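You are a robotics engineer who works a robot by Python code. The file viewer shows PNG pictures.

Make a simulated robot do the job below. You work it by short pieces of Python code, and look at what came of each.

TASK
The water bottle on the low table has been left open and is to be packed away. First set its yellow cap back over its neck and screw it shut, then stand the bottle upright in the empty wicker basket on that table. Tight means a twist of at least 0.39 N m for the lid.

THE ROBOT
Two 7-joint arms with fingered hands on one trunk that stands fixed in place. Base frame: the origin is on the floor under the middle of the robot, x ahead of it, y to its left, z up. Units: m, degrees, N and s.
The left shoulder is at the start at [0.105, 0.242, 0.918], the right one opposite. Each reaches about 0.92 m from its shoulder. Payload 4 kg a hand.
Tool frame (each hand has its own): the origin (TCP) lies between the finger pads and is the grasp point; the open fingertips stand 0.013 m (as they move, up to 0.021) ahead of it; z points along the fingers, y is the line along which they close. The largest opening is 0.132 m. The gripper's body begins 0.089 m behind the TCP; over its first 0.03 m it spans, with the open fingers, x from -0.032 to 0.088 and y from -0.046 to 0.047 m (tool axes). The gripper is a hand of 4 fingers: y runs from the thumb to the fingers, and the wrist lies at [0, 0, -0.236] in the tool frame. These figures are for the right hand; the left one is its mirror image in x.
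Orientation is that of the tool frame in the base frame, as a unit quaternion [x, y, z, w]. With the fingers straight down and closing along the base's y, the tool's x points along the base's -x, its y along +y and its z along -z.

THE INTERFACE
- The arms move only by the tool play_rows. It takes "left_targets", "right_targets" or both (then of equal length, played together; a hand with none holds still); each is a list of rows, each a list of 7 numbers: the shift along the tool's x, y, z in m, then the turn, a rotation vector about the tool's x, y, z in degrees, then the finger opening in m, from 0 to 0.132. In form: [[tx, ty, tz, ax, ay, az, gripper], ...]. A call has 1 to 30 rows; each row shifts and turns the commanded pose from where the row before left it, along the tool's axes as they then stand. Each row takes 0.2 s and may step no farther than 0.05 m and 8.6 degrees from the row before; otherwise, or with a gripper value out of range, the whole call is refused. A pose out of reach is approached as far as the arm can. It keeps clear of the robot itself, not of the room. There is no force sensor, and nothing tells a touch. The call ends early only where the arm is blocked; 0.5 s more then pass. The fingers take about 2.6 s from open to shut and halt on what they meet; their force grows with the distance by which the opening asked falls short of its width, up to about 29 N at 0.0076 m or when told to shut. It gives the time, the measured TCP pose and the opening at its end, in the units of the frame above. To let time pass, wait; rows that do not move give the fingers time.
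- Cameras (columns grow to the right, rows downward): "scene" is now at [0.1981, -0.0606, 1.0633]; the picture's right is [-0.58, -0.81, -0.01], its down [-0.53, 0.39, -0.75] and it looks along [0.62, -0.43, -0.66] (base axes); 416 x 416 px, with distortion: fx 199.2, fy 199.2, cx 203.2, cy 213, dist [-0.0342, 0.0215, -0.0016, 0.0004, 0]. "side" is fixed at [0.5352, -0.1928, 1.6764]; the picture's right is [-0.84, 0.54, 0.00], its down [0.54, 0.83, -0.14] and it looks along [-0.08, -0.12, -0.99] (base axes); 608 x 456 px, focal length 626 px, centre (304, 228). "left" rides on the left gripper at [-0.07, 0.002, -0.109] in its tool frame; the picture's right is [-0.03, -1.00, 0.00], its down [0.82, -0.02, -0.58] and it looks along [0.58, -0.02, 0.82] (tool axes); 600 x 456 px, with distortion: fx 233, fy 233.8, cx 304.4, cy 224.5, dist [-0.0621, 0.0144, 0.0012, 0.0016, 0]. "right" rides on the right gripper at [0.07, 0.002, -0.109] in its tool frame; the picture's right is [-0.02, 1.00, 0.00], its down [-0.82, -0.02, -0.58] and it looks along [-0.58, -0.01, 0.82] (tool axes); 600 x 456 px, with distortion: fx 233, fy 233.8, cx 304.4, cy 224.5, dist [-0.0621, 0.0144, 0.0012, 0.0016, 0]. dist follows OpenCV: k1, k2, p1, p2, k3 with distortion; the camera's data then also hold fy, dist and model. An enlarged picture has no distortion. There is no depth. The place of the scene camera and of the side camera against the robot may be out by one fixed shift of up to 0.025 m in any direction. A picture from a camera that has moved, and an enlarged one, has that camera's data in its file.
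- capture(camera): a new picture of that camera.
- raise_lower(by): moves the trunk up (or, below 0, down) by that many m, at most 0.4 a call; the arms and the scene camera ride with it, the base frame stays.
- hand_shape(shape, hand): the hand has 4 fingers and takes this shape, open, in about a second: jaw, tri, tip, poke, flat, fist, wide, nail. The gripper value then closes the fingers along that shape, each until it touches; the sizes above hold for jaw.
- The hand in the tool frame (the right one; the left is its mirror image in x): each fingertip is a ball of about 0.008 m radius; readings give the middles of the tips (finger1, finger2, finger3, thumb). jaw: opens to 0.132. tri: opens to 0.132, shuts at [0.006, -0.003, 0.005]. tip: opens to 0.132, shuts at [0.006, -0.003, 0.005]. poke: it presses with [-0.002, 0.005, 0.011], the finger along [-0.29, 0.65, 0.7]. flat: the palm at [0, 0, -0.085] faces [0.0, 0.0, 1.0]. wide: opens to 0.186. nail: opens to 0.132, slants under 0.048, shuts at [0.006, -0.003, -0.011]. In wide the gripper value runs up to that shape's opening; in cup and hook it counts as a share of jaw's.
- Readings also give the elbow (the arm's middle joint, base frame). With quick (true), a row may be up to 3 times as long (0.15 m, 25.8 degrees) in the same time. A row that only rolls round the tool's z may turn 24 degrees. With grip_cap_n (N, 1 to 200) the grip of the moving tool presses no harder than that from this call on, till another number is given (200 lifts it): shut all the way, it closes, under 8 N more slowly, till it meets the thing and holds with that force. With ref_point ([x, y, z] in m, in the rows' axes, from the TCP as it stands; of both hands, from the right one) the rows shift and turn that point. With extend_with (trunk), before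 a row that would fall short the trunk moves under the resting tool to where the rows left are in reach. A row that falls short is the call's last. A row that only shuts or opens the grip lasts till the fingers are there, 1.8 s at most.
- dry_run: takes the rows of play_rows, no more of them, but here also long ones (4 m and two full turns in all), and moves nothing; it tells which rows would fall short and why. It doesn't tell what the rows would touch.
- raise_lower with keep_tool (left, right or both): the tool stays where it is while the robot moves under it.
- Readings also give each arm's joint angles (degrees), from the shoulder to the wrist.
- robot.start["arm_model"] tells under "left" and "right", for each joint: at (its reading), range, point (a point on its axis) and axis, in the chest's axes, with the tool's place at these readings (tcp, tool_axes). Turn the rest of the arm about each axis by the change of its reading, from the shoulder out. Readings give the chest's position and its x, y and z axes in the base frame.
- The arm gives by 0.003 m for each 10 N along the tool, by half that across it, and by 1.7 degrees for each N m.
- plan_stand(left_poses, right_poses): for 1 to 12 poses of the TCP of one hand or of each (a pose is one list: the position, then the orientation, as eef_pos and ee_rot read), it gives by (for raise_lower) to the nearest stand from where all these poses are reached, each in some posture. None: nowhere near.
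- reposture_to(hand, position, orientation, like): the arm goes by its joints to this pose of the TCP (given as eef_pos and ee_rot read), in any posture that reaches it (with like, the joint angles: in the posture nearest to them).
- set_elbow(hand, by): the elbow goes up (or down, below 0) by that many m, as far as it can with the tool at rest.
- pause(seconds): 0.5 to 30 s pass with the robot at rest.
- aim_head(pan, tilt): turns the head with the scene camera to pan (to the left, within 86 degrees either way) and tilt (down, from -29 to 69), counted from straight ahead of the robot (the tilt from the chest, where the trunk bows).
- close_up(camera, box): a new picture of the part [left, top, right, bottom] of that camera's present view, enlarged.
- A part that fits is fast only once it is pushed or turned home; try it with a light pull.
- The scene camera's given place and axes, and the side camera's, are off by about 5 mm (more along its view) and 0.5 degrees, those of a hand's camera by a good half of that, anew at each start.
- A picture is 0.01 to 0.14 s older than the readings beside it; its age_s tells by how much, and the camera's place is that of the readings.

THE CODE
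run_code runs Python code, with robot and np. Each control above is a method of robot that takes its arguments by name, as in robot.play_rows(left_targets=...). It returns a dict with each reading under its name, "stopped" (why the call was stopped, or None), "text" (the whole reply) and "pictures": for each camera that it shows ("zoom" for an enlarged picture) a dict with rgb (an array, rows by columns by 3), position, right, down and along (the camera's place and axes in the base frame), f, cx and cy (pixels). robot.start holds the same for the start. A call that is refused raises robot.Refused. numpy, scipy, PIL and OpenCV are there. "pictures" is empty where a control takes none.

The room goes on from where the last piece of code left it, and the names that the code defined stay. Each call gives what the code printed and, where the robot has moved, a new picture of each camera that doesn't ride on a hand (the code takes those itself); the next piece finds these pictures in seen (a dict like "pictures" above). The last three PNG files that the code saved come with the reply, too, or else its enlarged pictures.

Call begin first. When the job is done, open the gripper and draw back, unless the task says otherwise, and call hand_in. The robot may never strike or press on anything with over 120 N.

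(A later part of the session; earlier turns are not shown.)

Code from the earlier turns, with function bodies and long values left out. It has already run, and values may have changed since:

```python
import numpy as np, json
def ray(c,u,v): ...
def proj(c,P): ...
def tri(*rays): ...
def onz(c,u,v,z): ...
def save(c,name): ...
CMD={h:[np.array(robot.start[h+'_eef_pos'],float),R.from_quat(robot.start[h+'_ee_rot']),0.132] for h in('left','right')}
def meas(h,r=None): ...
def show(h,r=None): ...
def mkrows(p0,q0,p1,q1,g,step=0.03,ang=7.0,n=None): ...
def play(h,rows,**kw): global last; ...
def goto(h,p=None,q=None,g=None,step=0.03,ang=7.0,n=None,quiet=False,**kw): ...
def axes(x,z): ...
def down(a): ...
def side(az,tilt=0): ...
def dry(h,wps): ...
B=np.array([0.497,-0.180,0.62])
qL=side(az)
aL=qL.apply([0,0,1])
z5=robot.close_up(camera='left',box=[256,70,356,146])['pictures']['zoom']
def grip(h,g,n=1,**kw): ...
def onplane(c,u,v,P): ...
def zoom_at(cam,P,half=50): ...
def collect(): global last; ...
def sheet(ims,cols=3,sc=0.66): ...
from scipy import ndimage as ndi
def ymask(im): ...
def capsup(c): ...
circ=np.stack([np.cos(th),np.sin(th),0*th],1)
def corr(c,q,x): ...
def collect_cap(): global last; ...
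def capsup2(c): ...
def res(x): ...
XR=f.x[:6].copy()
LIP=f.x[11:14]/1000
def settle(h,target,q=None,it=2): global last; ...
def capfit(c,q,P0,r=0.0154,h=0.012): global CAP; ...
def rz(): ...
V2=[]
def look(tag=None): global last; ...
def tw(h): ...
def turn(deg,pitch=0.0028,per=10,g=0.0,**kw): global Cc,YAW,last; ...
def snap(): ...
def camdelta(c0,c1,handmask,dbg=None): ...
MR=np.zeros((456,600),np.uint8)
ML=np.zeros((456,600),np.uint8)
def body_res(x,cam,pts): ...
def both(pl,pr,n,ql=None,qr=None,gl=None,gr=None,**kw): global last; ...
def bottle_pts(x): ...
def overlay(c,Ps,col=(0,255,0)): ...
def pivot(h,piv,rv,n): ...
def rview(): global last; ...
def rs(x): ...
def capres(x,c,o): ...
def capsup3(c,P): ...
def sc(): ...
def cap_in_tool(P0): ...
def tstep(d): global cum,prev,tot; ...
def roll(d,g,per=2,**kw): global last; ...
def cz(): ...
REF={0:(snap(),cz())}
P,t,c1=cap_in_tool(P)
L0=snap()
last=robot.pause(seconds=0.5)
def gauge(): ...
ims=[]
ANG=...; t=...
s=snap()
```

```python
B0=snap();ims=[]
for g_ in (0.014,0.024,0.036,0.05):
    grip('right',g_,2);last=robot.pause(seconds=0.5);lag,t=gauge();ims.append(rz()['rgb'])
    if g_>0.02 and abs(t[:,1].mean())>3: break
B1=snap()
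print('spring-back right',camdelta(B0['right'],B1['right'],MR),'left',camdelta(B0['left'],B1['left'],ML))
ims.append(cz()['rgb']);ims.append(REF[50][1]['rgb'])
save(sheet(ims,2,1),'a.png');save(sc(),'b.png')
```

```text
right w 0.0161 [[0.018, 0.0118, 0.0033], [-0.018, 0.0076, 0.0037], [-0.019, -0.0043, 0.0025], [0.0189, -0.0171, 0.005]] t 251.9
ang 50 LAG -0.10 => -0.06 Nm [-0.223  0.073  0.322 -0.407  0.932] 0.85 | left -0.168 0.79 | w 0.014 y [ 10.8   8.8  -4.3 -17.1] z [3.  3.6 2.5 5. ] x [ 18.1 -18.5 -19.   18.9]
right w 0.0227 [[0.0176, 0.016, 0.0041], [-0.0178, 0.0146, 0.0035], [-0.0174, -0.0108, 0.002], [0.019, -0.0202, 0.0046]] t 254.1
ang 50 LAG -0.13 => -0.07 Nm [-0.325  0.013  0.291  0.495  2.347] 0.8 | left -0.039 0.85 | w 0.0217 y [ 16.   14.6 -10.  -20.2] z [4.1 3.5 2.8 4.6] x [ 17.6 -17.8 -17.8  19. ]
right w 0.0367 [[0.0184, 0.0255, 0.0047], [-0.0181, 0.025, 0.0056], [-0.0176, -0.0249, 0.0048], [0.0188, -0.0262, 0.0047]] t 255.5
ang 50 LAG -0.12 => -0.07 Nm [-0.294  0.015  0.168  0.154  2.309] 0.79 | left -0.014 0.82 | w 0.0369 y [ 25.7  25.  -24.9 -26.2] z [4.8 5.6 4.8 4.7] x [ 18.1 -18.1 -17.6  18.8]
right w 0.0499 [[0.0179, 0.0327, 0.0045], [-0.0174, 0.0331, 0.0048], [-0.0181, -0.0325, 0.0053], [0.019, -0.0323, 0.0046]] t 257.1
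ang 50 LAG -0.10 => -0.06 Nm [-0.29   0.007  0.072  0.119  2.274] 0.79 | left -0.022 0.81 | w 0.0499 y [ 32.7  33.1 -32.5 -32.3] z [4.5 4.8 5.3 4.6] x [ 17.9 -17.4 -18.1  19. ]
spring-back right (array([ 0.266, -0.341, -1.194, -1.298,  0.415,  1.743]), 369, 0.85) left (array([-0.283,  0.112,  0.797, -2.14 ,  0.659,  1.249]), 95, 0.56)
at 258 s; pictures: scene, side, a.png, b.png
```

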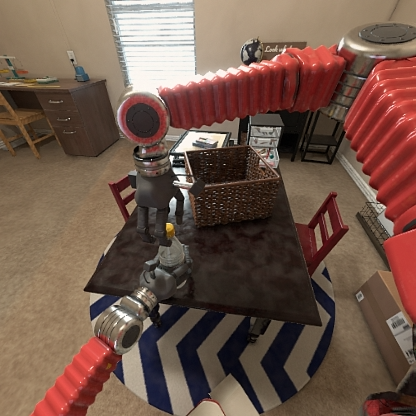

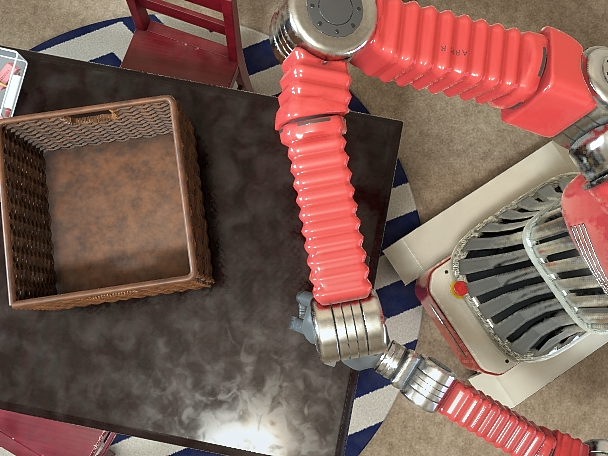

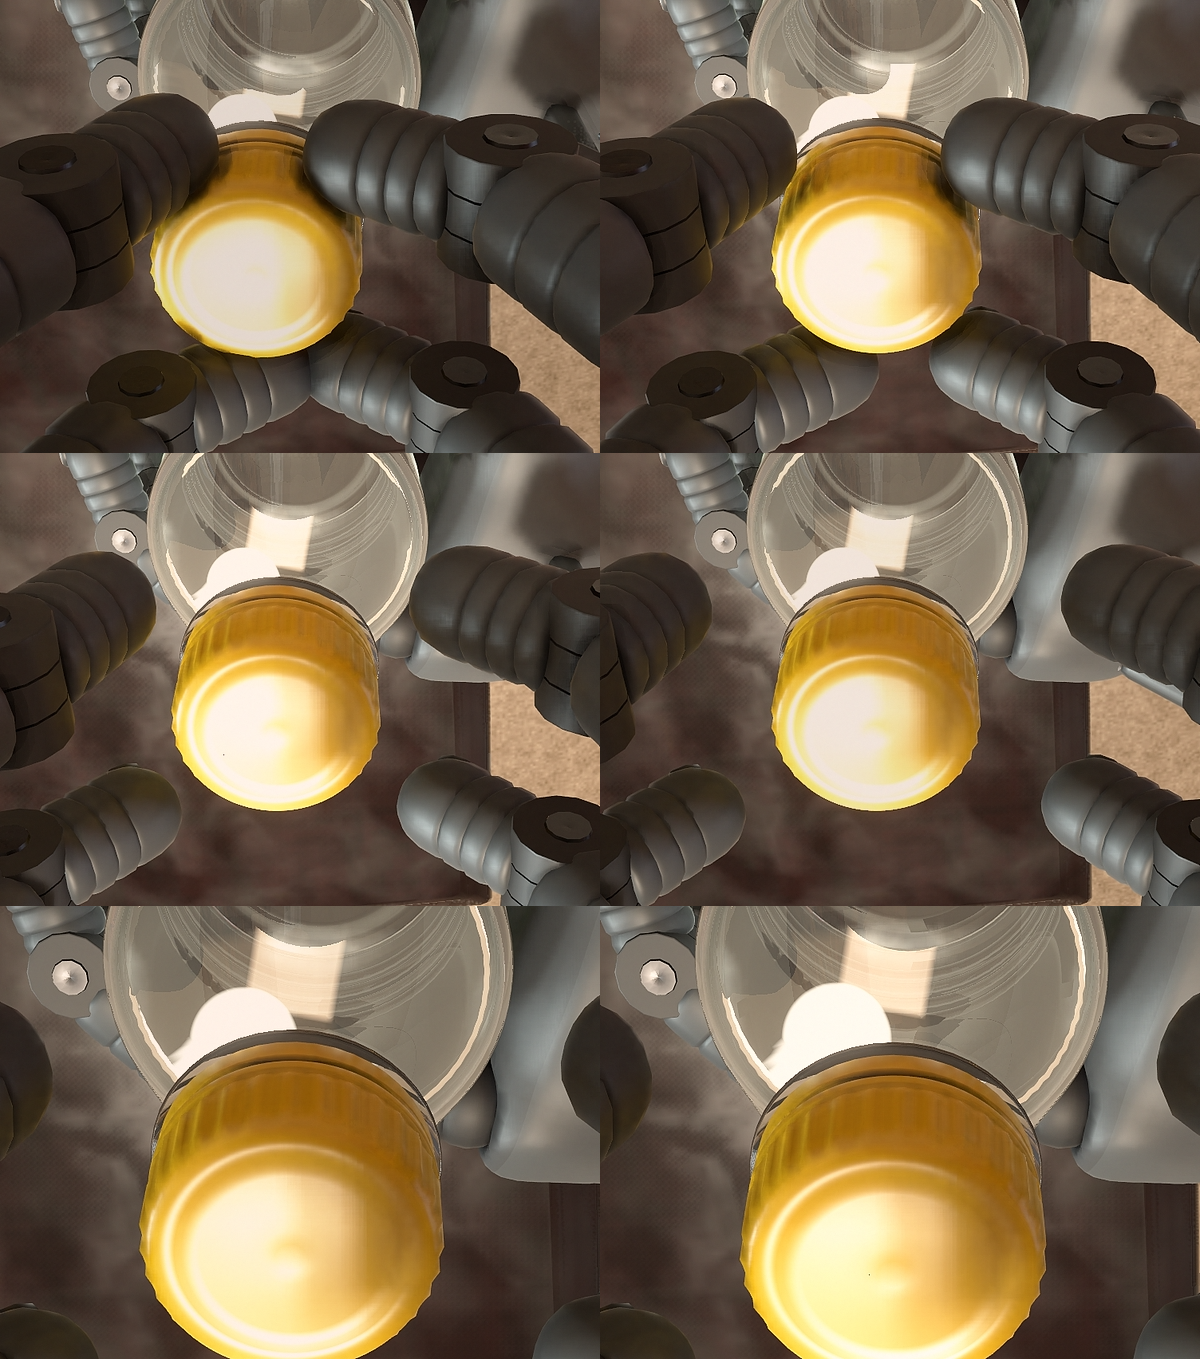

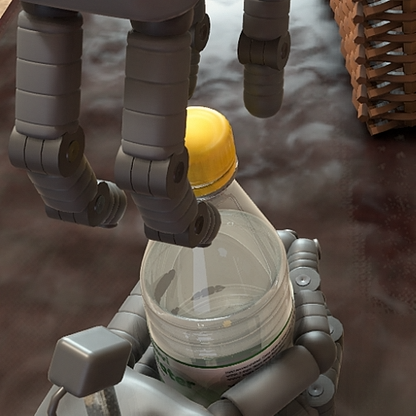

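```python
grip('right',0.03,2)
for g_ in (0.03,0.07,0.132):
    grip('left',g_,2)
last=robot.pause(seconds=1.0);show('left')
s=snap();save(np.hstack([s['left']['rgb'],s['right']['rgb']]),'a.png');save(robot.close_up(camera='scene',box=[115,190,225,300])['pictures']['zoom'],'b.png')
```

```text
right w 0.0284 [[0.0178, 0.0219, 0.0046], [-0.0179, 0.022, 0.0048], [-0.0181, -0.0214, 0.0055], [0.0193, -0.0229, 0.0052]] t 259.0
left w 0.0298 [[-0.0184, 0.0242, 0.0052], [0.0179, 0.0221, 0.0055], [0.0181, -0.0223, 0.0049], [-0.0174, -0.0225, 0.0053]] t 260.6
left w 0.0692 [[-0.0181, 0.0419, 0.0049], [0.0183, 0.0429, 0.0054], [0.0183, -0.0419, 0.0042], [-0.0177, -0.0428, 0.0058]] t 262.0
left w 0.132 [[-0.0179, 0.0738, 0.0055], [0.0179, 0.074, 0.0051], [0.0178, -0.0741, 0.0038], [-0.0179, -0.0739, 0.0048]] t 263.8
left t 264.8 pos [ 0.5191 -0.2246  0.6069] err_mm [ 0.8 -0.5 -0.8] roterr [-0.03  0.19  0.04] w 0.132 J [45.0, 9.7, -63.0, 93.2, -141.0, 9.7, -101.7] stop None
at 265 s; pictures: scene, side, a.png, b.png
```

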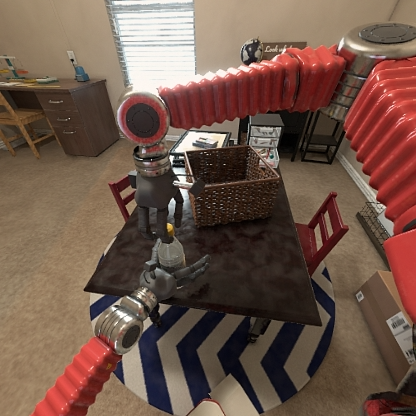

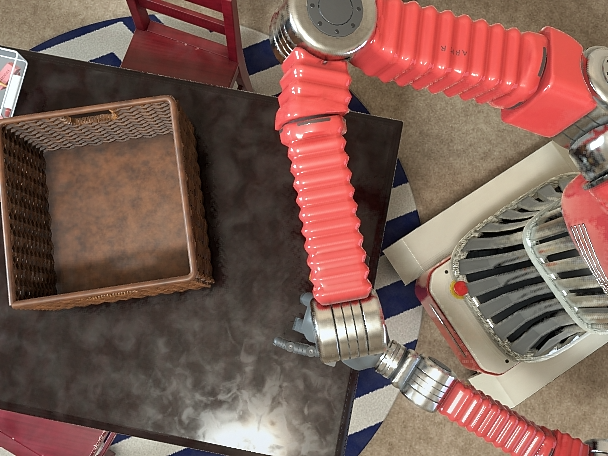

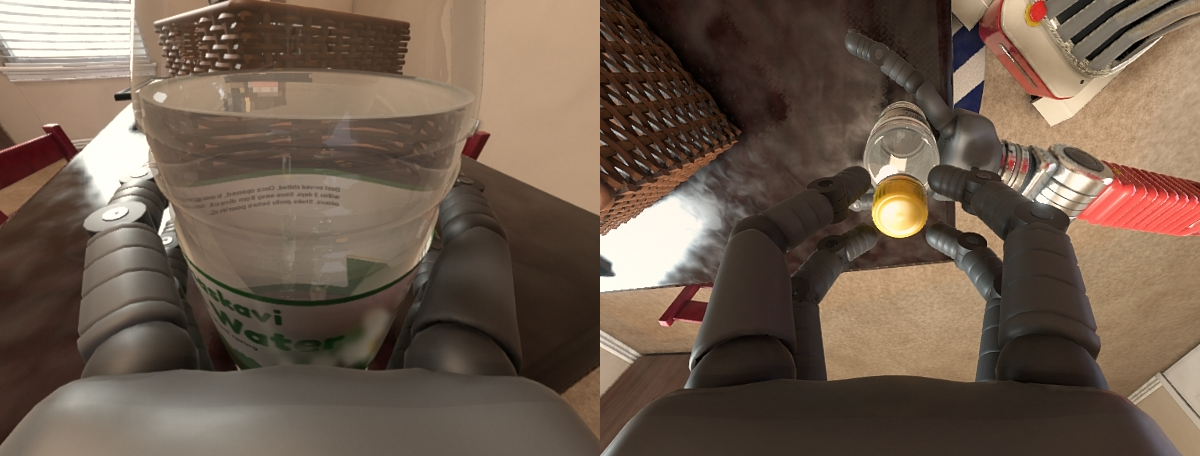

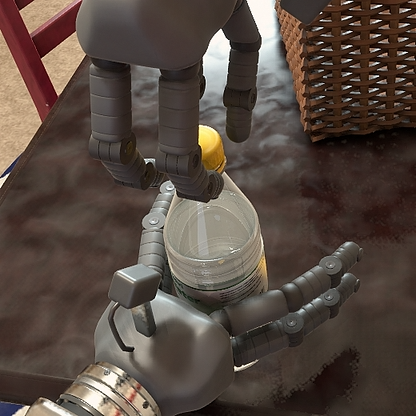

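```python
goto('left',CMD['left'][0]-0.03*aL,step=0.006)
goto('left',CMD['left'][0]-0.12*aL,step=0.02)
goto('left',B-0.12*aL+[0,0,0.075],qL,step=0.02)
grip('right',0.06,1)
goto('right',CMD['right'][0]+[0,0,0.045],step=0.01);last=robot.pause(seconds=0.5)
a=zoom_at('left',LIP+[0,0,-0.003],45);save(a,'a.png')
s=snap();save(np.hstack([s['left']['rgb'],s['right']['rgb']]),'b.png')
```

```text
left t 266.4 pos [ 0.5088 -0.1978  0.6073] err_mm [ 3.2 -0.9 -0.4] roterr [-0.    0.3   0.07] w 0.132 J [42.9, 14.0, -62.2, 98.4, -140.9, 10.1, -101.6] stop None
left t 268.1 pos [ 0.4561 -0.0893  0.6075] err_mm [ 1.2 -1.1 -0.2] roterr [0.04 0.23 0.11] w 0.132 J [36.1, 32.9, -60.9, 115.2, -138.6, 6.6, -101.2] stop None
left t 269.5 pos [ 0.4487 -0.0717  0.6938] err_mm [ 2.4 -0.5 -1.2] roterr [-0.07 -0.02  0.11] w 0.132 J [33.2, 34.1, -51.5, 127.6, -139.6, 16.3, -96.3] stop None
right w 0.0589 [[0.0174, 0.0373, 0.0059], [-0.0176, 0.0374, 0.0057], [-0.0177, -0.0368, 0.005], [0.0196, -0.0382, 0.006]] t 270.4
right t 271.9 pos [ 0.4983 -0.1783  0.7946] err_mm [1.1 0.3 1.2] roterr [0.28 0.23 0.01] w 0.0593 J [-43.2, 136.5, 74.7, 112.9, 110.1, -86.8, -63.8] stop None
at 272 s; pictures: scene, side, a.png, b.png
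```

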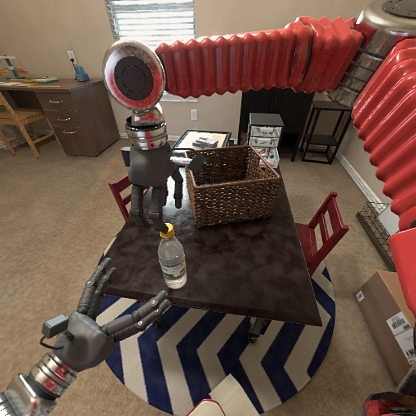

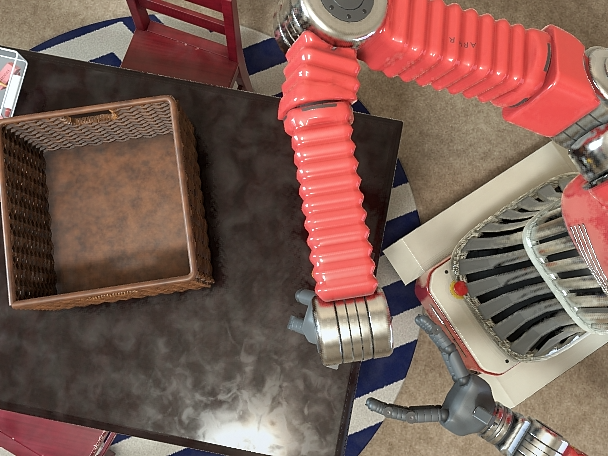

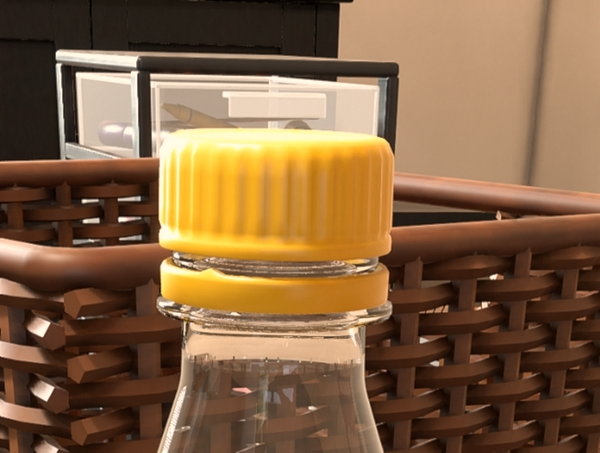

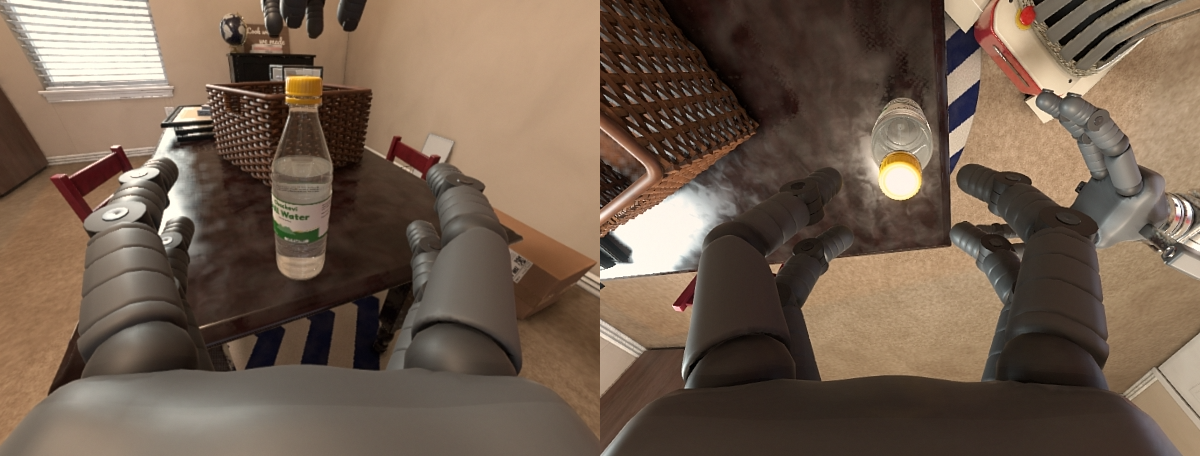

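```python
P,t,c1=cap_in_tool(np.array([0.497,-0.177,0.751]))
def zf(c,u,v,P,r):   # height of a point on the near side of a circle of radius r about P
    o,d=ray(c,u,v);n=P-o;n[2]=0;n/=np.linalg.norm(n);return onplane(c,u,v,P-n*r)[2]*1000
print('now: cap top',zf(a,277,141,P,0.014),'cap bot',zf(a,275,262,P,0.0154),'ring top',zf(a,275,277,P,0.0155),'ring bot',zf(a,275,314,P,0.016))
print('before: lip',zf(z5,305,130,LIP,0.0124),'ring top',zf(z5,303,211,LIP,0.0155),'ring bot',zf(z5,303,243,LIP,0.016))
c=V2[1]['l'];print('free cap: top',zf(c,303,95,LIP,0.014),'bot',zf(c,303,229,LIP,0.0154))
goto('right',[0.60,-0.42,0.90],down(-140),step=0.03)
cr=robot.capture(camera='right')['pictures']['right'];save(cr,'a.png')
save(robot.close_up(camera='side',box=[0,70,330,330])['pictures']['zoom'],'b.png')
```

```text
cap [ 0.4593 -0.2069  0.8599] in tool [ 0.0484  0.0025 -0.0654]
now: cap top 754.7418241633812 cap bot 740.4663521262505 ring top 738.6173734476741 ring bot 734.0139237791299
before: lip 750.642815063122 ring top 739.7834317080005 ring bot 735.2710130867597
free cap: top 768.3155192450845 bot 755.2930882926345
right t 274.9 pos [ 0.6029 -0.4188  0.9005] err_mm [2.9 1.2 0.5] roterr [-0.01  0.36  0.12] w 0.0592 J [-37.6, 128.7, 71.8, 73.1, 107.1, -104.5, -109.2] stop None
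at 275 s; pictures: scene, side, a.png, b.png
```

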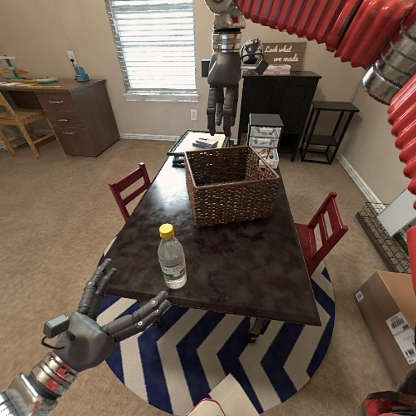

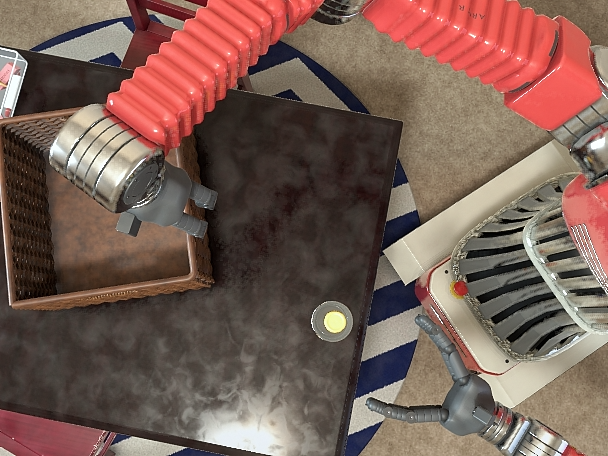

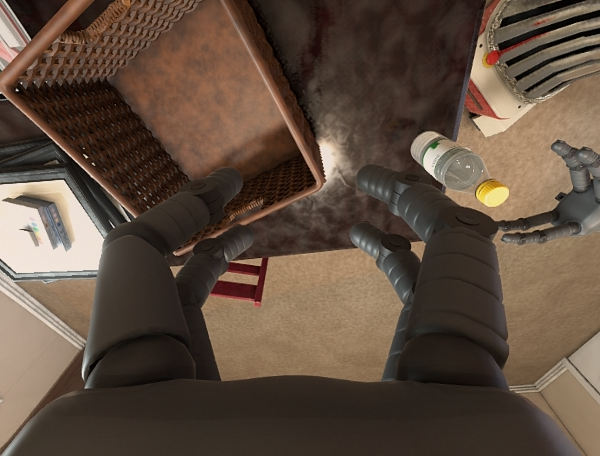

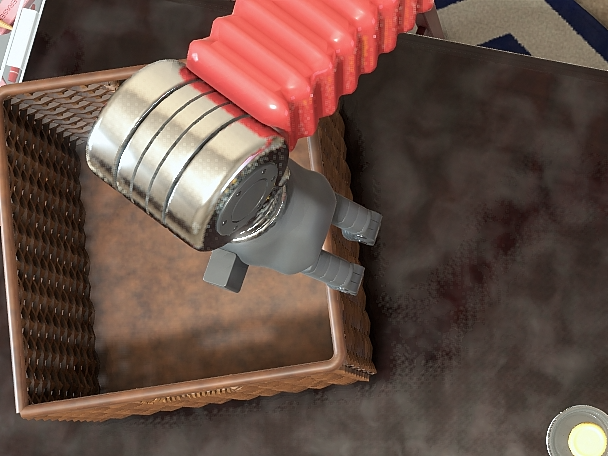

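```python
p,q=meas('right');crc=corr(cr,q,XR)
sdz=dict(seen['side']);sdz['position']=sdz['position']+np.array([0.001,-0.012,-0.003])
print('rim corner',tri(ray(crc,322,185),ray(sdz,197,277)),tri(ray(crc,3,84),ray(sdz,-5,121)))
print('floor corners',tri(ray(crc,108,79),ray(sdz,45,151)),tri(ray(crc,196,190),ray(sdz,58,293)))
print('cap',onz(crc,494,195,0.751),onz(sdz,336,322,0.751))
for tgt in ([0.68,-0.525],[0.66,-0.51]):
  for yaw in (-140,-90):
    print(tgt,yaw)
    dry('right',[([0.497,-0.178,0.80],down(yaw)),([0.497,-0.178,0.70],down(yaw)),([0.497,-0.2,0.91],down(yaw)),([*tgt,0.91],down(yaw)),([*tgt,0.70],down(yaw))])
print(robot.plan_stand(right_poses=[[0.68,-0.525,0.91,*down(-140).as_quat()],[0.68,-0.525,0.70,*down(-140).as_quat()],[0.497,-0.178,0.70,*down(-140).as_quat()],[0.497,-0.2,0.91,*down(-140).as_quat()]])['text'])
```

```text
rim corner (array([ 0.6411, -0.3499,  0.7077]), [np.float64(0.002079879806433092), np.float64(0.002079879806432981)]) (array([ 0.7856, -0.7433,  0.691 ]), [np.float64(0.002968613664384927), np.float64(0.0029686136643849743)])
floor corners (array([ 0.7722, -0.7245,  0.5424]), [np.float64(0.002153899185882744), np.float64(0.0021538991858827835)]) (array([ 0.8935, -0.4994,  0.5141]), [np.float64(0.0076404547474502775), np.float64(0.00764045474745023)])
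cap [ 0.5013 -0.1864  0.751 ] [ 0.4988 -0.1768  0.751 ]
[0.68, -0.525] -140
every row is in reach
right fingertips at the last pose, as now bent (base frame): [[0.642, -0.507, 0.696], [0.67, -0.485, 0.696], [0.718, -0.543, 0.697], [0.69, -0.566, 0.696]]
[0.68, -0.525] -90
right hand would fall short: row 12, 13, 14, 15 (row 12: joint 6, 7 at its end (1 is at the shoulder); short by 0.06 m and 0.0 degrees; another posture of the arm reaches the last pose; with extend_with the robot looks for a place from which the rows are in reach)
right fingertips at the last pose, as now bent (base frame): [[0.643, -0.543, 0.697], [0.644, -0.507, 0.696], [0.719, -0.507, 0.696], [0.719, -0.544, 0.696]]
[0.66, -0.51] -140
every row is in reach
right fingertips at the last pose, as now bent (base frame): [[0.622, -0.493, 0.696], [0.651, -0.47, 0.696], [0.699, -0.528, 0.697], [0.67, -0.552, 0.696]]
[0.66, -0.51] -90
right hand would fall short: row 12, 13, 14, 15 (row 12: joint 6, 7 at its end (1 is at the shoulder); short by 0.035 m and 0.0 degrees; another posture of the arm reaches the last pose; with extend_with the robot looks for a place from which the rows are in reach)
right fingertips at the last pose, as now bent (base frame): [[0.623, -0.528, 0.697], [0.624, -0.492, 0.696], [0.699, -0.492, 0.696], [0.699, -0.529, 0.696]]
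by: None
at 275 s; pictures: scene, side
```

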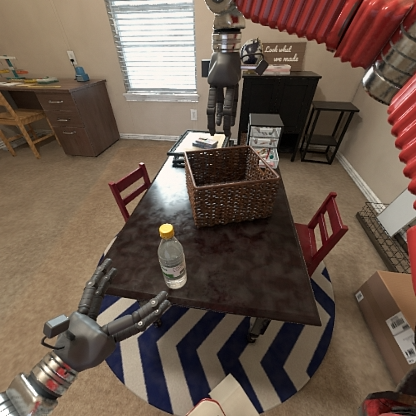

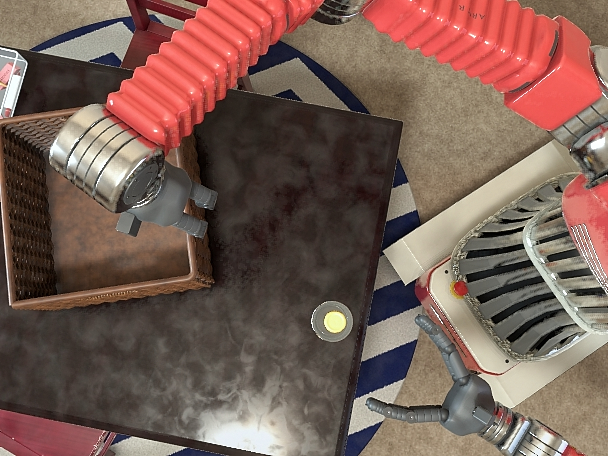

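```python
qC=down(-150)
goto('right',[0.498,-0.178,0.84],qC,g=0.075,step=0.03)
goto('right',[0.498,-0.178,0.775],qC,step=0.015);last=robot.pause(seconds=0.5)
p,q=meas('right');c=corr(zoom_at('right',np.array([0.499,-0.177,0.748]),60),q,XR)
save(overlay(c,[np.array([0.499,-0.177,0.7495])+0.0154*circ]),'a.png')
print({k:v for k,v in c.items() if k in('f','cx','cy')})
```

```text
right t 277.2 pos [ 0.4983 -0.1785  0.8406] err_mm [ 0.3 -0.5  0.6] roterr [ 0.52  0.26 -0.02] w 0.075 J [-37.0, 138.3, 72.8, 109.6, 115.8, -88.7, -56.4] stop None
right t 278.5 pos [ 0.4996 -0.1782  0.7746] err_mm [ 1.6 -0.2 -0.4] roterr [ 0.41  0.23 -0.02] w 0.075 J [-41.4, 137.7, 68.2, 113.4, 109.9, -81.5, -54.7] stop None
{'f': 1149.5, 'cx': 292.5, 'cy': 384.7}
at 279 s; pictures: scene, side, a.png
```

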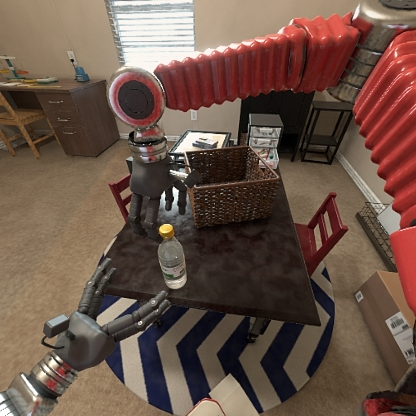

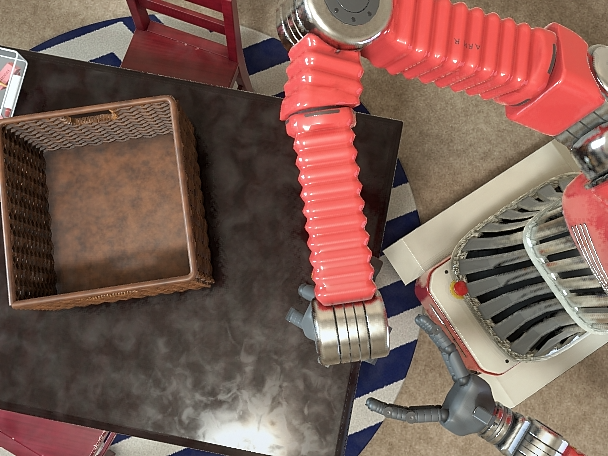

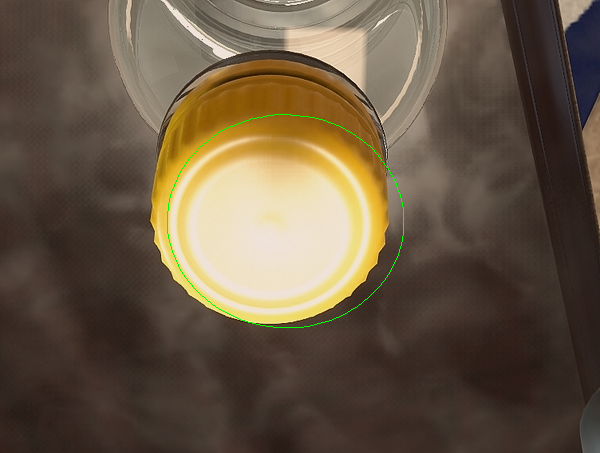

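```python
P=onz(c,269.5,218,0.7495);print(P)
goto('right',[P[0]-0.0013,P[1],0.74],step=0.012)
goto('right',[P[0]-0.0013,P[1],0.700],step=0.01)
grip('right',0.0,4,grip_cap_n=6);last=robot.pause(seconds=0.5)
grip('right',0.0,3,grip_cap_n=15)
a0=robot.capture(camera='left')['pictures']['left'];r0=robot.capture(camera='right')['pictures']['right']
goto('right',CMD['right'][0]+[0,0,0.03],step=0.006);last=robot.pause(seconds=1.0);print(last['right_fingertips'],last['right_gripper_width'])
a1=robot.capture(camera='left')['pictures']['left'];r1=robot.capture(camera='right')['pictures']['right']
save(np.vstack([np.hstack([a0['rgb'],a1['rgb']]),np.hstack([r0['rgb'],r1['rgb']])]),'a.png')
```

```text
[ 0.4988 -0.1794  0.7495]
right t 280.2 pos [ 0.4981 -0.1786  0.7398] err_mm [ 0.6  0.8 -0.2] roterr [0.27 0.31 0.09] w 0.075 J [-43.7, 137.5, 66.3, 115.2, 106.5, -78.3, -53.3] stop None
right t 282.4 pos [ 0.4987 -0.1804  0.6984] err_mm [ 1.2 -1.  -1.6] roterr [0.27 0.31 0.09] w 0.075 J [-49.0, 137.4, 65.0, 115.8, 101.1, -75.2, -51.9] stop None
right w 0.0235 [[0.018, 0.0212, 0.0047], [-0.0176, 0.023, 0.0051], [-0.0182, -0.0211, 0.0052], [0.019, -0.0186, 0.0049]] t 284.8
right w 0.0232 [[0.0179, 0.0205, 0.0057], [-0.0189, 0.0218, 0.0052], [-0.0182, -0.0211, 0.0052], [0.0195, -0.016, 0.004]] t 286.0
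right t 287.7 pos [ 0.4975 -0.1805  0.7273] err_mm [-0.  -1.1 -2.7] roterr [0.27 0.31 0.09] w 0.0123 J [-46.0, 137.3, 66.3, 115.4, 104.6, -77.6, -52.9] stop None
[[0.019, 0.0036, 0.0037], [-0.0171, 0.0044, 0.0041], [-0.0183, -0.0058, 0.0051], [0.0192, -0.0065, 0.0027]] 0.0015
at 289 s; pictures: scene, side, a.png
```

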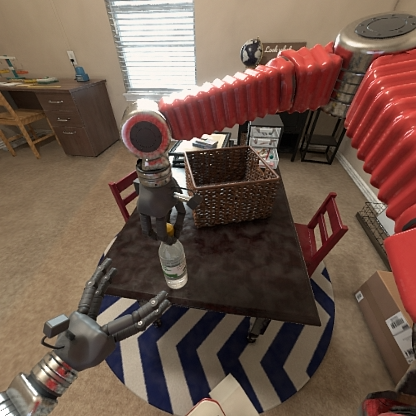

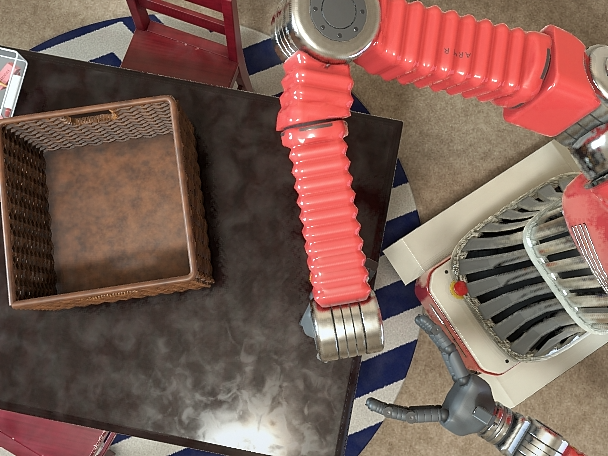

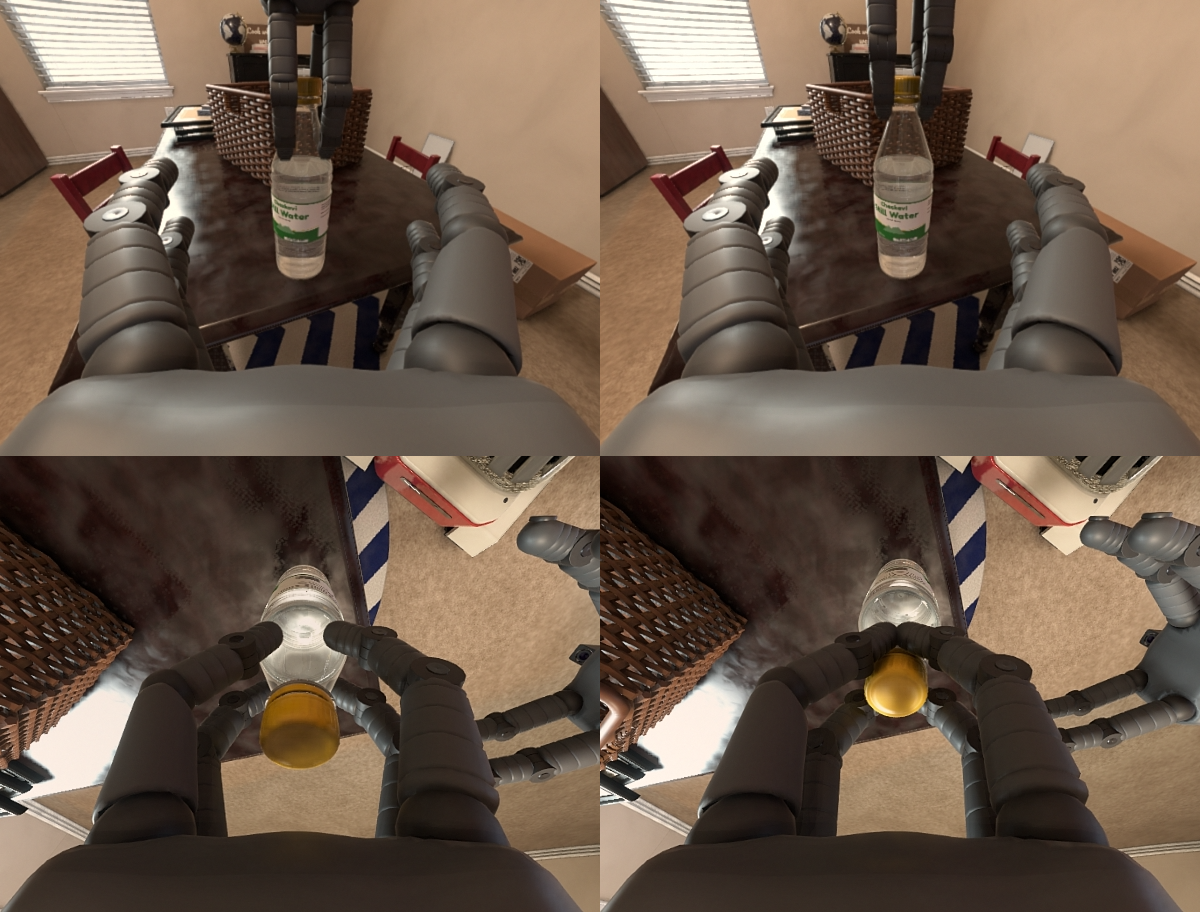

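```python
goto('right',CMD['right'][0]+[0,0,0.02],step=0.004);last=robot.pause(seconds=0.5)
a1=zoom_at('left',meas('right')[0],55);r1=robot.close_up(camera='right',box=[214,130,394,290])['pictures']['zoom']
last=robot.pause(seconds=3.0);print(last['right_fingertips'],last['right_gripper_width'])
a2=zoom_at('left',meas('right')[0],55);r2=robot.close_up(camera='right',box=[214,130,394,290])['pictures']['zoom']
save(sheet([a1['rgb'],a2['rgb'],r1['rgb'],r2['rgb']],2,1),'a.png');save(robot.capture(camera='left')['pictures']['left'],'b.png')
```

```text
right t 290.8 pos [ 0.4982 -0.1787  0.7505] err_mm [0.7 0.7 0.5] roterr [0.27 0.31 0.09] w 0.0003 J [-43.8, 137.5, 67.2, 114.5, 107.1, -79.4, -53.7] stop None
[[0.019, 0.0036, 0.0037], [-0.0178, 0.0024, 0.0032], [-0.0182, -0.0046, 0.0056], [0.0192, -0.0071, 0.0036]] 0.0003
at 294 s; pictures: scene, side, a.png, b.png
```

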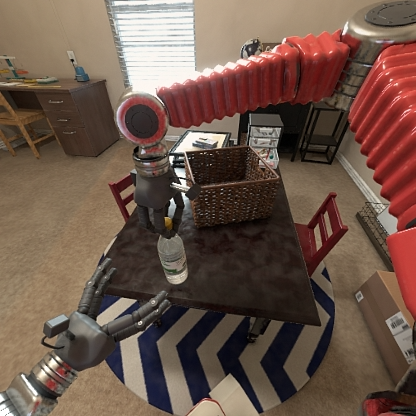

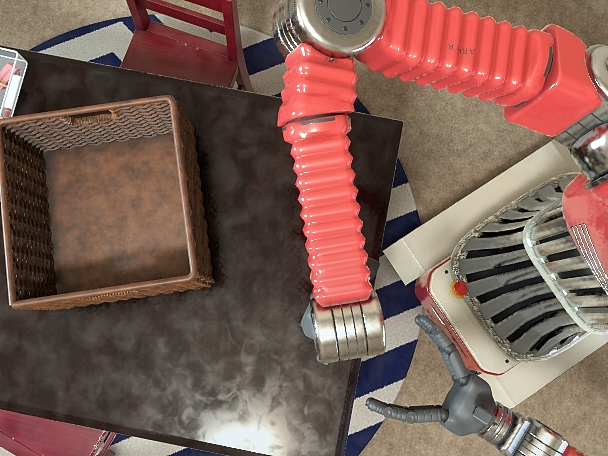

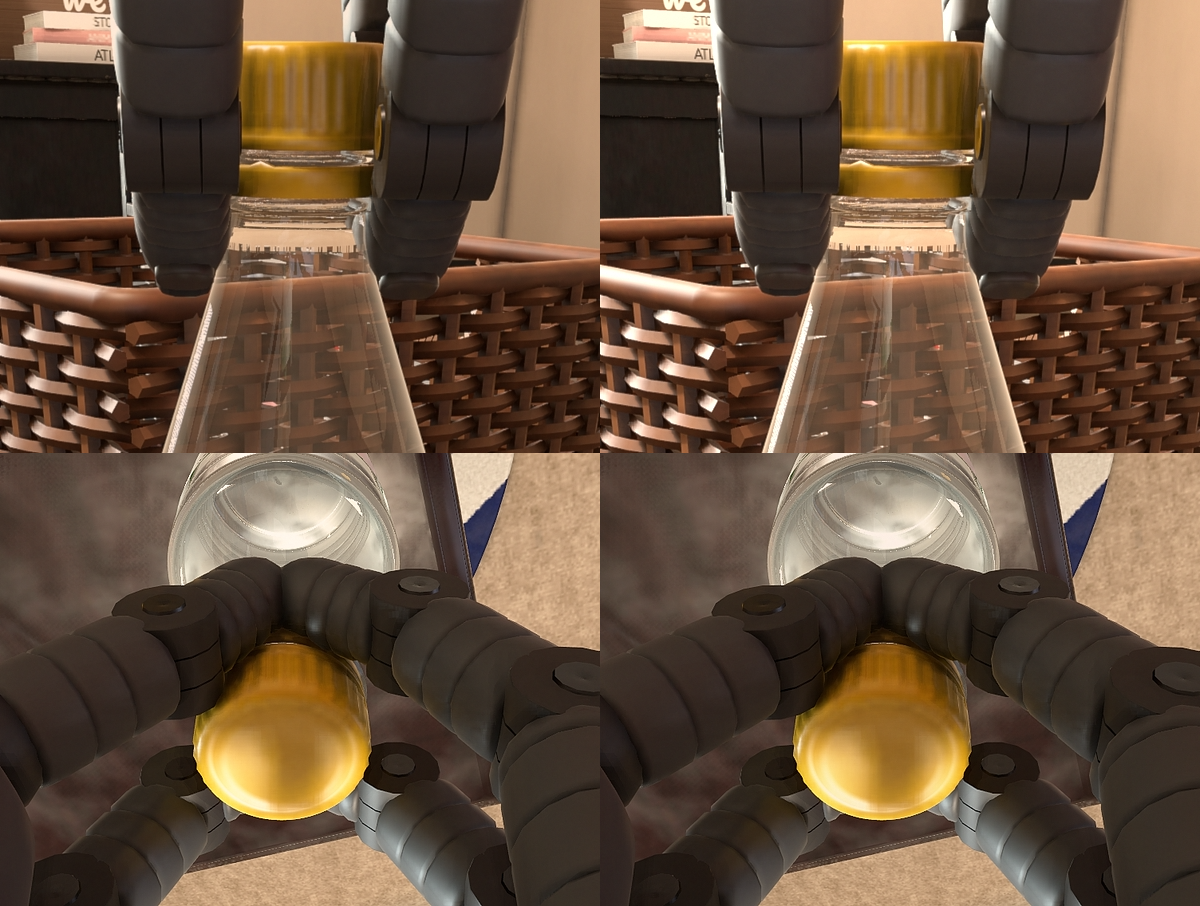

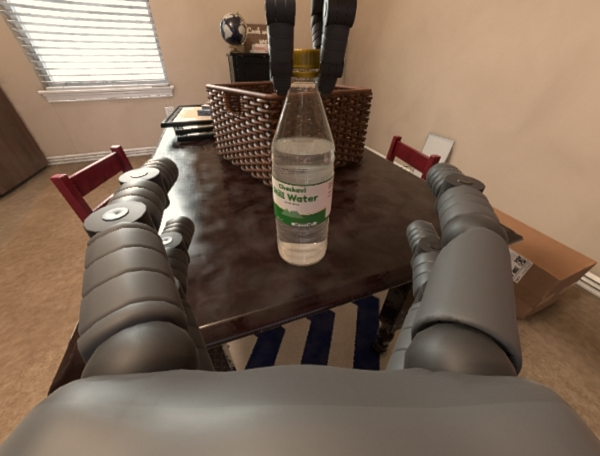

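```python
for tgt,zz in (([0.685,-0.527],0.94),([0.67,-0.52],0.935),([0.655,-0.51],0.935)):
    print(tgt,zz)
    dry('right',[([0.505,-0.22,0.82],qC),([0.505,-0.26,zz],qC),([0.58,-0.42,zz],qC),([*tgt,zz],qC),([0.685,-0.527,0.85],qC),([0.685,-0.527,0.71],qC)])
```

```text
[0.685, -0.527] 0.94
right hand would fall short: row 7 (row 7: joint 2 at its end (1 is at the shoulder); short by 0.019 m and 0.0 degrees; another posture of the arm reaches the last pose; with extend_with the robot looks for a place from which the rows are in reach)
right fingertips at the last pose, as now bent (base frame): [[0.668, -0.533, 0.707], [0.7, -0.516, 0.708], [0.703, -0.522, 0.706], [0.672, -0.543, 0.707]]
[0.67, -0.52] 0.935
every row is in reach
right fingertips at the last pose, as now bent (base frame): [[0.668, -0.533, 0.707], [0.7, -0.516, 0.708], [0.703, -0.522, 0.706], [0.672, -0.543, 0.707]]
[0.655, -0.51] 0.935
every row is in reach
right fingertips at the last pose, as now bent (base frame): [[0.668, -0.533, 0.707], [0.7, -0.516, 0.708], [0.703, -0.522, 0.706], [0.672, -0.543, 0.707]]
at 294 s; pictures: scene, side
```

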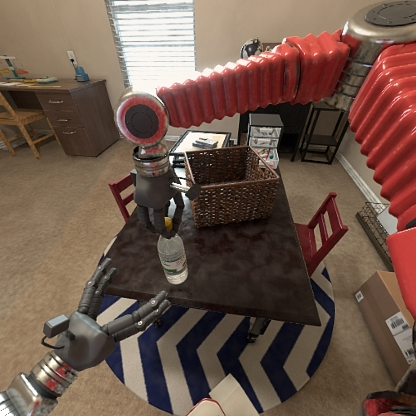

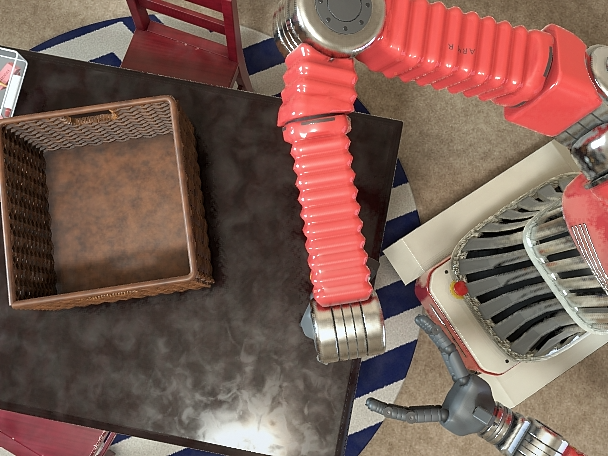

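```python
goto('right',[0.505,-0.22,0.79],qC,step=0.01)
goto('right',[0.505,-0.28,0.935],qC,step=0.014);last=robot.pause(seconds=1.0)
p,q=meas('right');print(last['right_fingertips'])
cl=robot.capture(camera='left')['pictures']['left']
save(overlay(cl,[p+[0,0,-0.191]+0.03*circ]),'a.png');save(robot.close_up(camera='right',box=[214,130,394,290])['pictures']['zoom'],'b.png')
```

```text
right t 296.0 pos [ 0.5064 -0.2193  0.7902] err_mm [1.4 0.7 0.2] roterr [0.19 0.17 0.09] w 0.0003 J [-39.4, 132.1, 68.4, 112.3, 110.3, -85.4, -60.4] stop None
right t 298.8 pos [ 0.5056 -0.278   0.9352] err_mm [0.6 2.  0.2] roterr [0.19 0.17 0.09] w 0.0002 J [-28.5, 129.8, 73.6, 99.3, 119.3, -103.2, -71.5] stop None
[[0.019, 0.0036, 0.0037], [-0.0178, 0.0024, 0.0032], [-0.0182, -0.0046, 0.0056], [0.0192, -0.0071, 0.0036]]
at 300 s; pictures: scene, side, a.png, b.png
```

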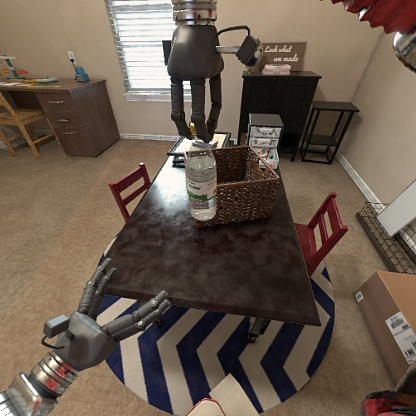

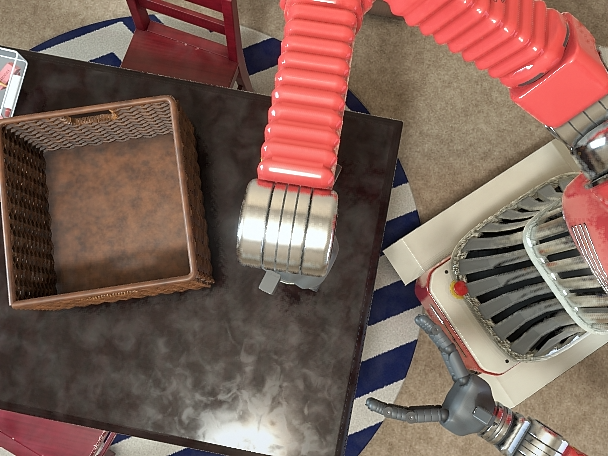

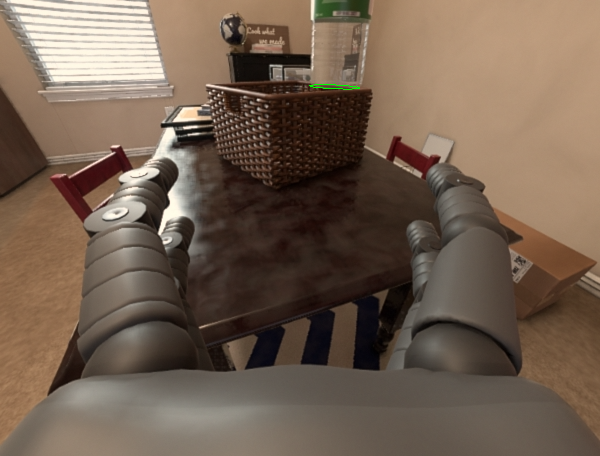

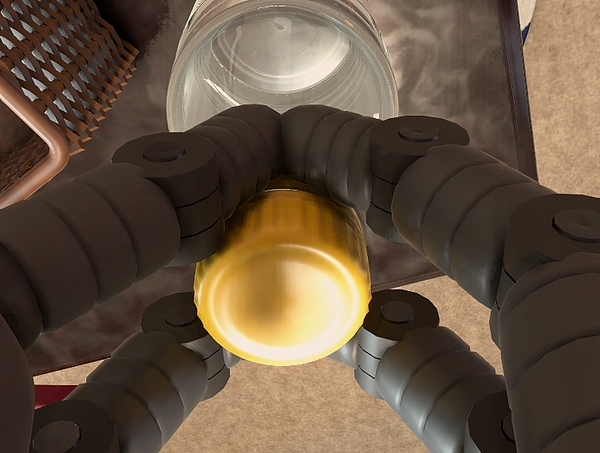

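```python
goto('right',[0.58,-0.42,0.935],qC,step=0.015)
r=goto('right',[0.66,-0.513,0.935],qC,step=0.013)
p,q=meas('right')
assert not r['stopped'] and np.linalg.norm(p-CMD['right'][0])<0.008
goto('right',[0.68,-0.525,0.87],qC,step=0.012)
goto('right',[0.69,-0.53,0.765],qC,step=0.012);last=robot.pause(seconds=0.5)
save(robot.capture(camera='right')['pictures']['right'],'a.png');save(robot.close_up(camera='scene',box=[170,110,300,240])['pictures']['zoom'],'b.png')
```

```text
right t 302.5 pos [ 0.5798 -0.4191  0.9338] err_mm [-0.2  0.9 -1.2] roterr [0.16 0.28 0.09] w 0.0002 J [-27.8, 129.4, 62.3, 74.5, 113.2, -104.6, -99.9] stop None
right t 305.0 pos [ 0.6592 -0.5123  0.9365] err_mm [-0.8  0.7  1.5] roterr [ 0.36 -0.02 -0.02] w 0.0002 J [-41.2, 146.2, 60.7, 24.5, 110.4, -107.5, -132.6] stop None
right t 307.4 pos [ 0.6814 -0.5238  0.8717] err_mm [1.4 1.2 1.7] roterr [ 0.64 -0.18 -0.02] w 0.0002 J [-48.1, 146.2, 61.1, 22.1, 111.1, -101.7, -134.4] stop None
right t 309.7 pos [ 0.6906 -0.5287  0.7656] err_mm [0.6 1.3 0.6] roterr [ 0.53 -0.21 -0.13] w 0.0002 J [-55.1, 140.5, 61.1, 33.1, 111.8, -90.4, -129.6] stop None
at 310 s; pictures: scene, side, a.png, b.png
```

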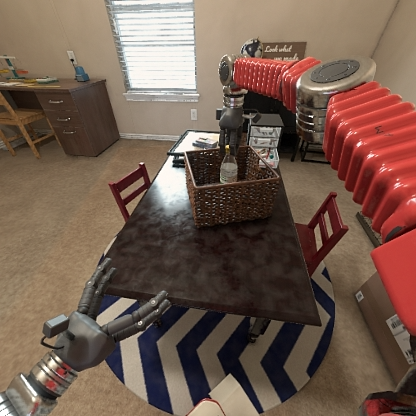

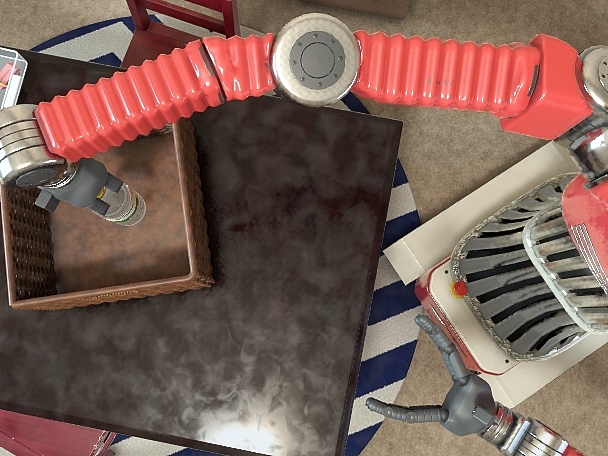

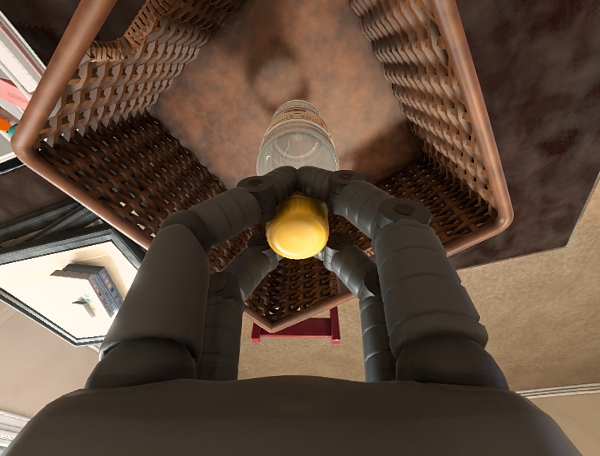

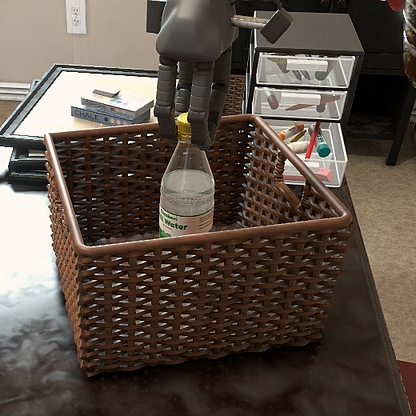

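```python
def capz(): return robot.close_up(camera='right',box=[214,90,394,290])['pictures']['zoom']
def cappos(c):
    im=c['rgb'].astype(int);m=(im[...,0]-im[...,2]>70)&(im[...,1]>0.62*im[...,0])&(im[...,2]<0.6*im[...,0])|((im[...,0]>235)&(im[...,1]>220))
    m[:200]=0;m=ndi.binary_fill_holes(ndi.binary_opening(m,iterations=2));lab,n=ndi.label(m);l=1+np.argmax(ndi.sum(m,lab,range(1,n+1)))
    yy,xx=np.nonzero(lab==l);return int(xx.min()),int(xx.max()),int(yy.max())
goto('right',[0.69,-0.53,0.747],qC,step=0.005);last=robot.pause(seconds=0.5)
c0=capz();b0=cappos(c0);print(b0);ims=[c0['rgb']]
for i in range(7):
    goto('right',CMD['right'][0]+[0,0,-0.003],step=0.0015,quiet=True);last=robot.pause(seconds=0.5)
    c=capz();b=cappos(c);p,q=meas('right');print('cmd %.4f meas %.4f'%(CMD['right'][0][2],p[2]),b)
    if b[2]-b0[2]>4 or p[2]-CMD['right'][0][2]>0.0035: break
ims.append(c['rgb']);save(sheet(ims,2,1),'a.png')
save(robot.close_up(camera='side',box=[60,140,200,245])['pictures']['zoom'],'b.png')
```

```text
right t 311.4 pos [ 0.6906 -0.5308  0.7482] err_mm [ 0.6 -0.8  1.2] roterr [ 0.53 -0.21 -0.13] w 0.0002 J [-56.2, 139.5, 60.9, 35.0, 111.8, -88.5, -128.7] stop None
(216, 356, 383)
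cmd 0.7440 meas 0.7449 (216, 356, 383)
cmd 0.7410 meas 0.7430 (216, 356, 383)
cmd 0.7380 meas 0.7391 (216, 356, 382)
cmd 0.7350 meas 0.7368 (215, 355, 384)
cmd 0.7320 meas 0.7364 (214, 355, 385)
at 320 s; pictures: scene, side, a.png, b.png
```

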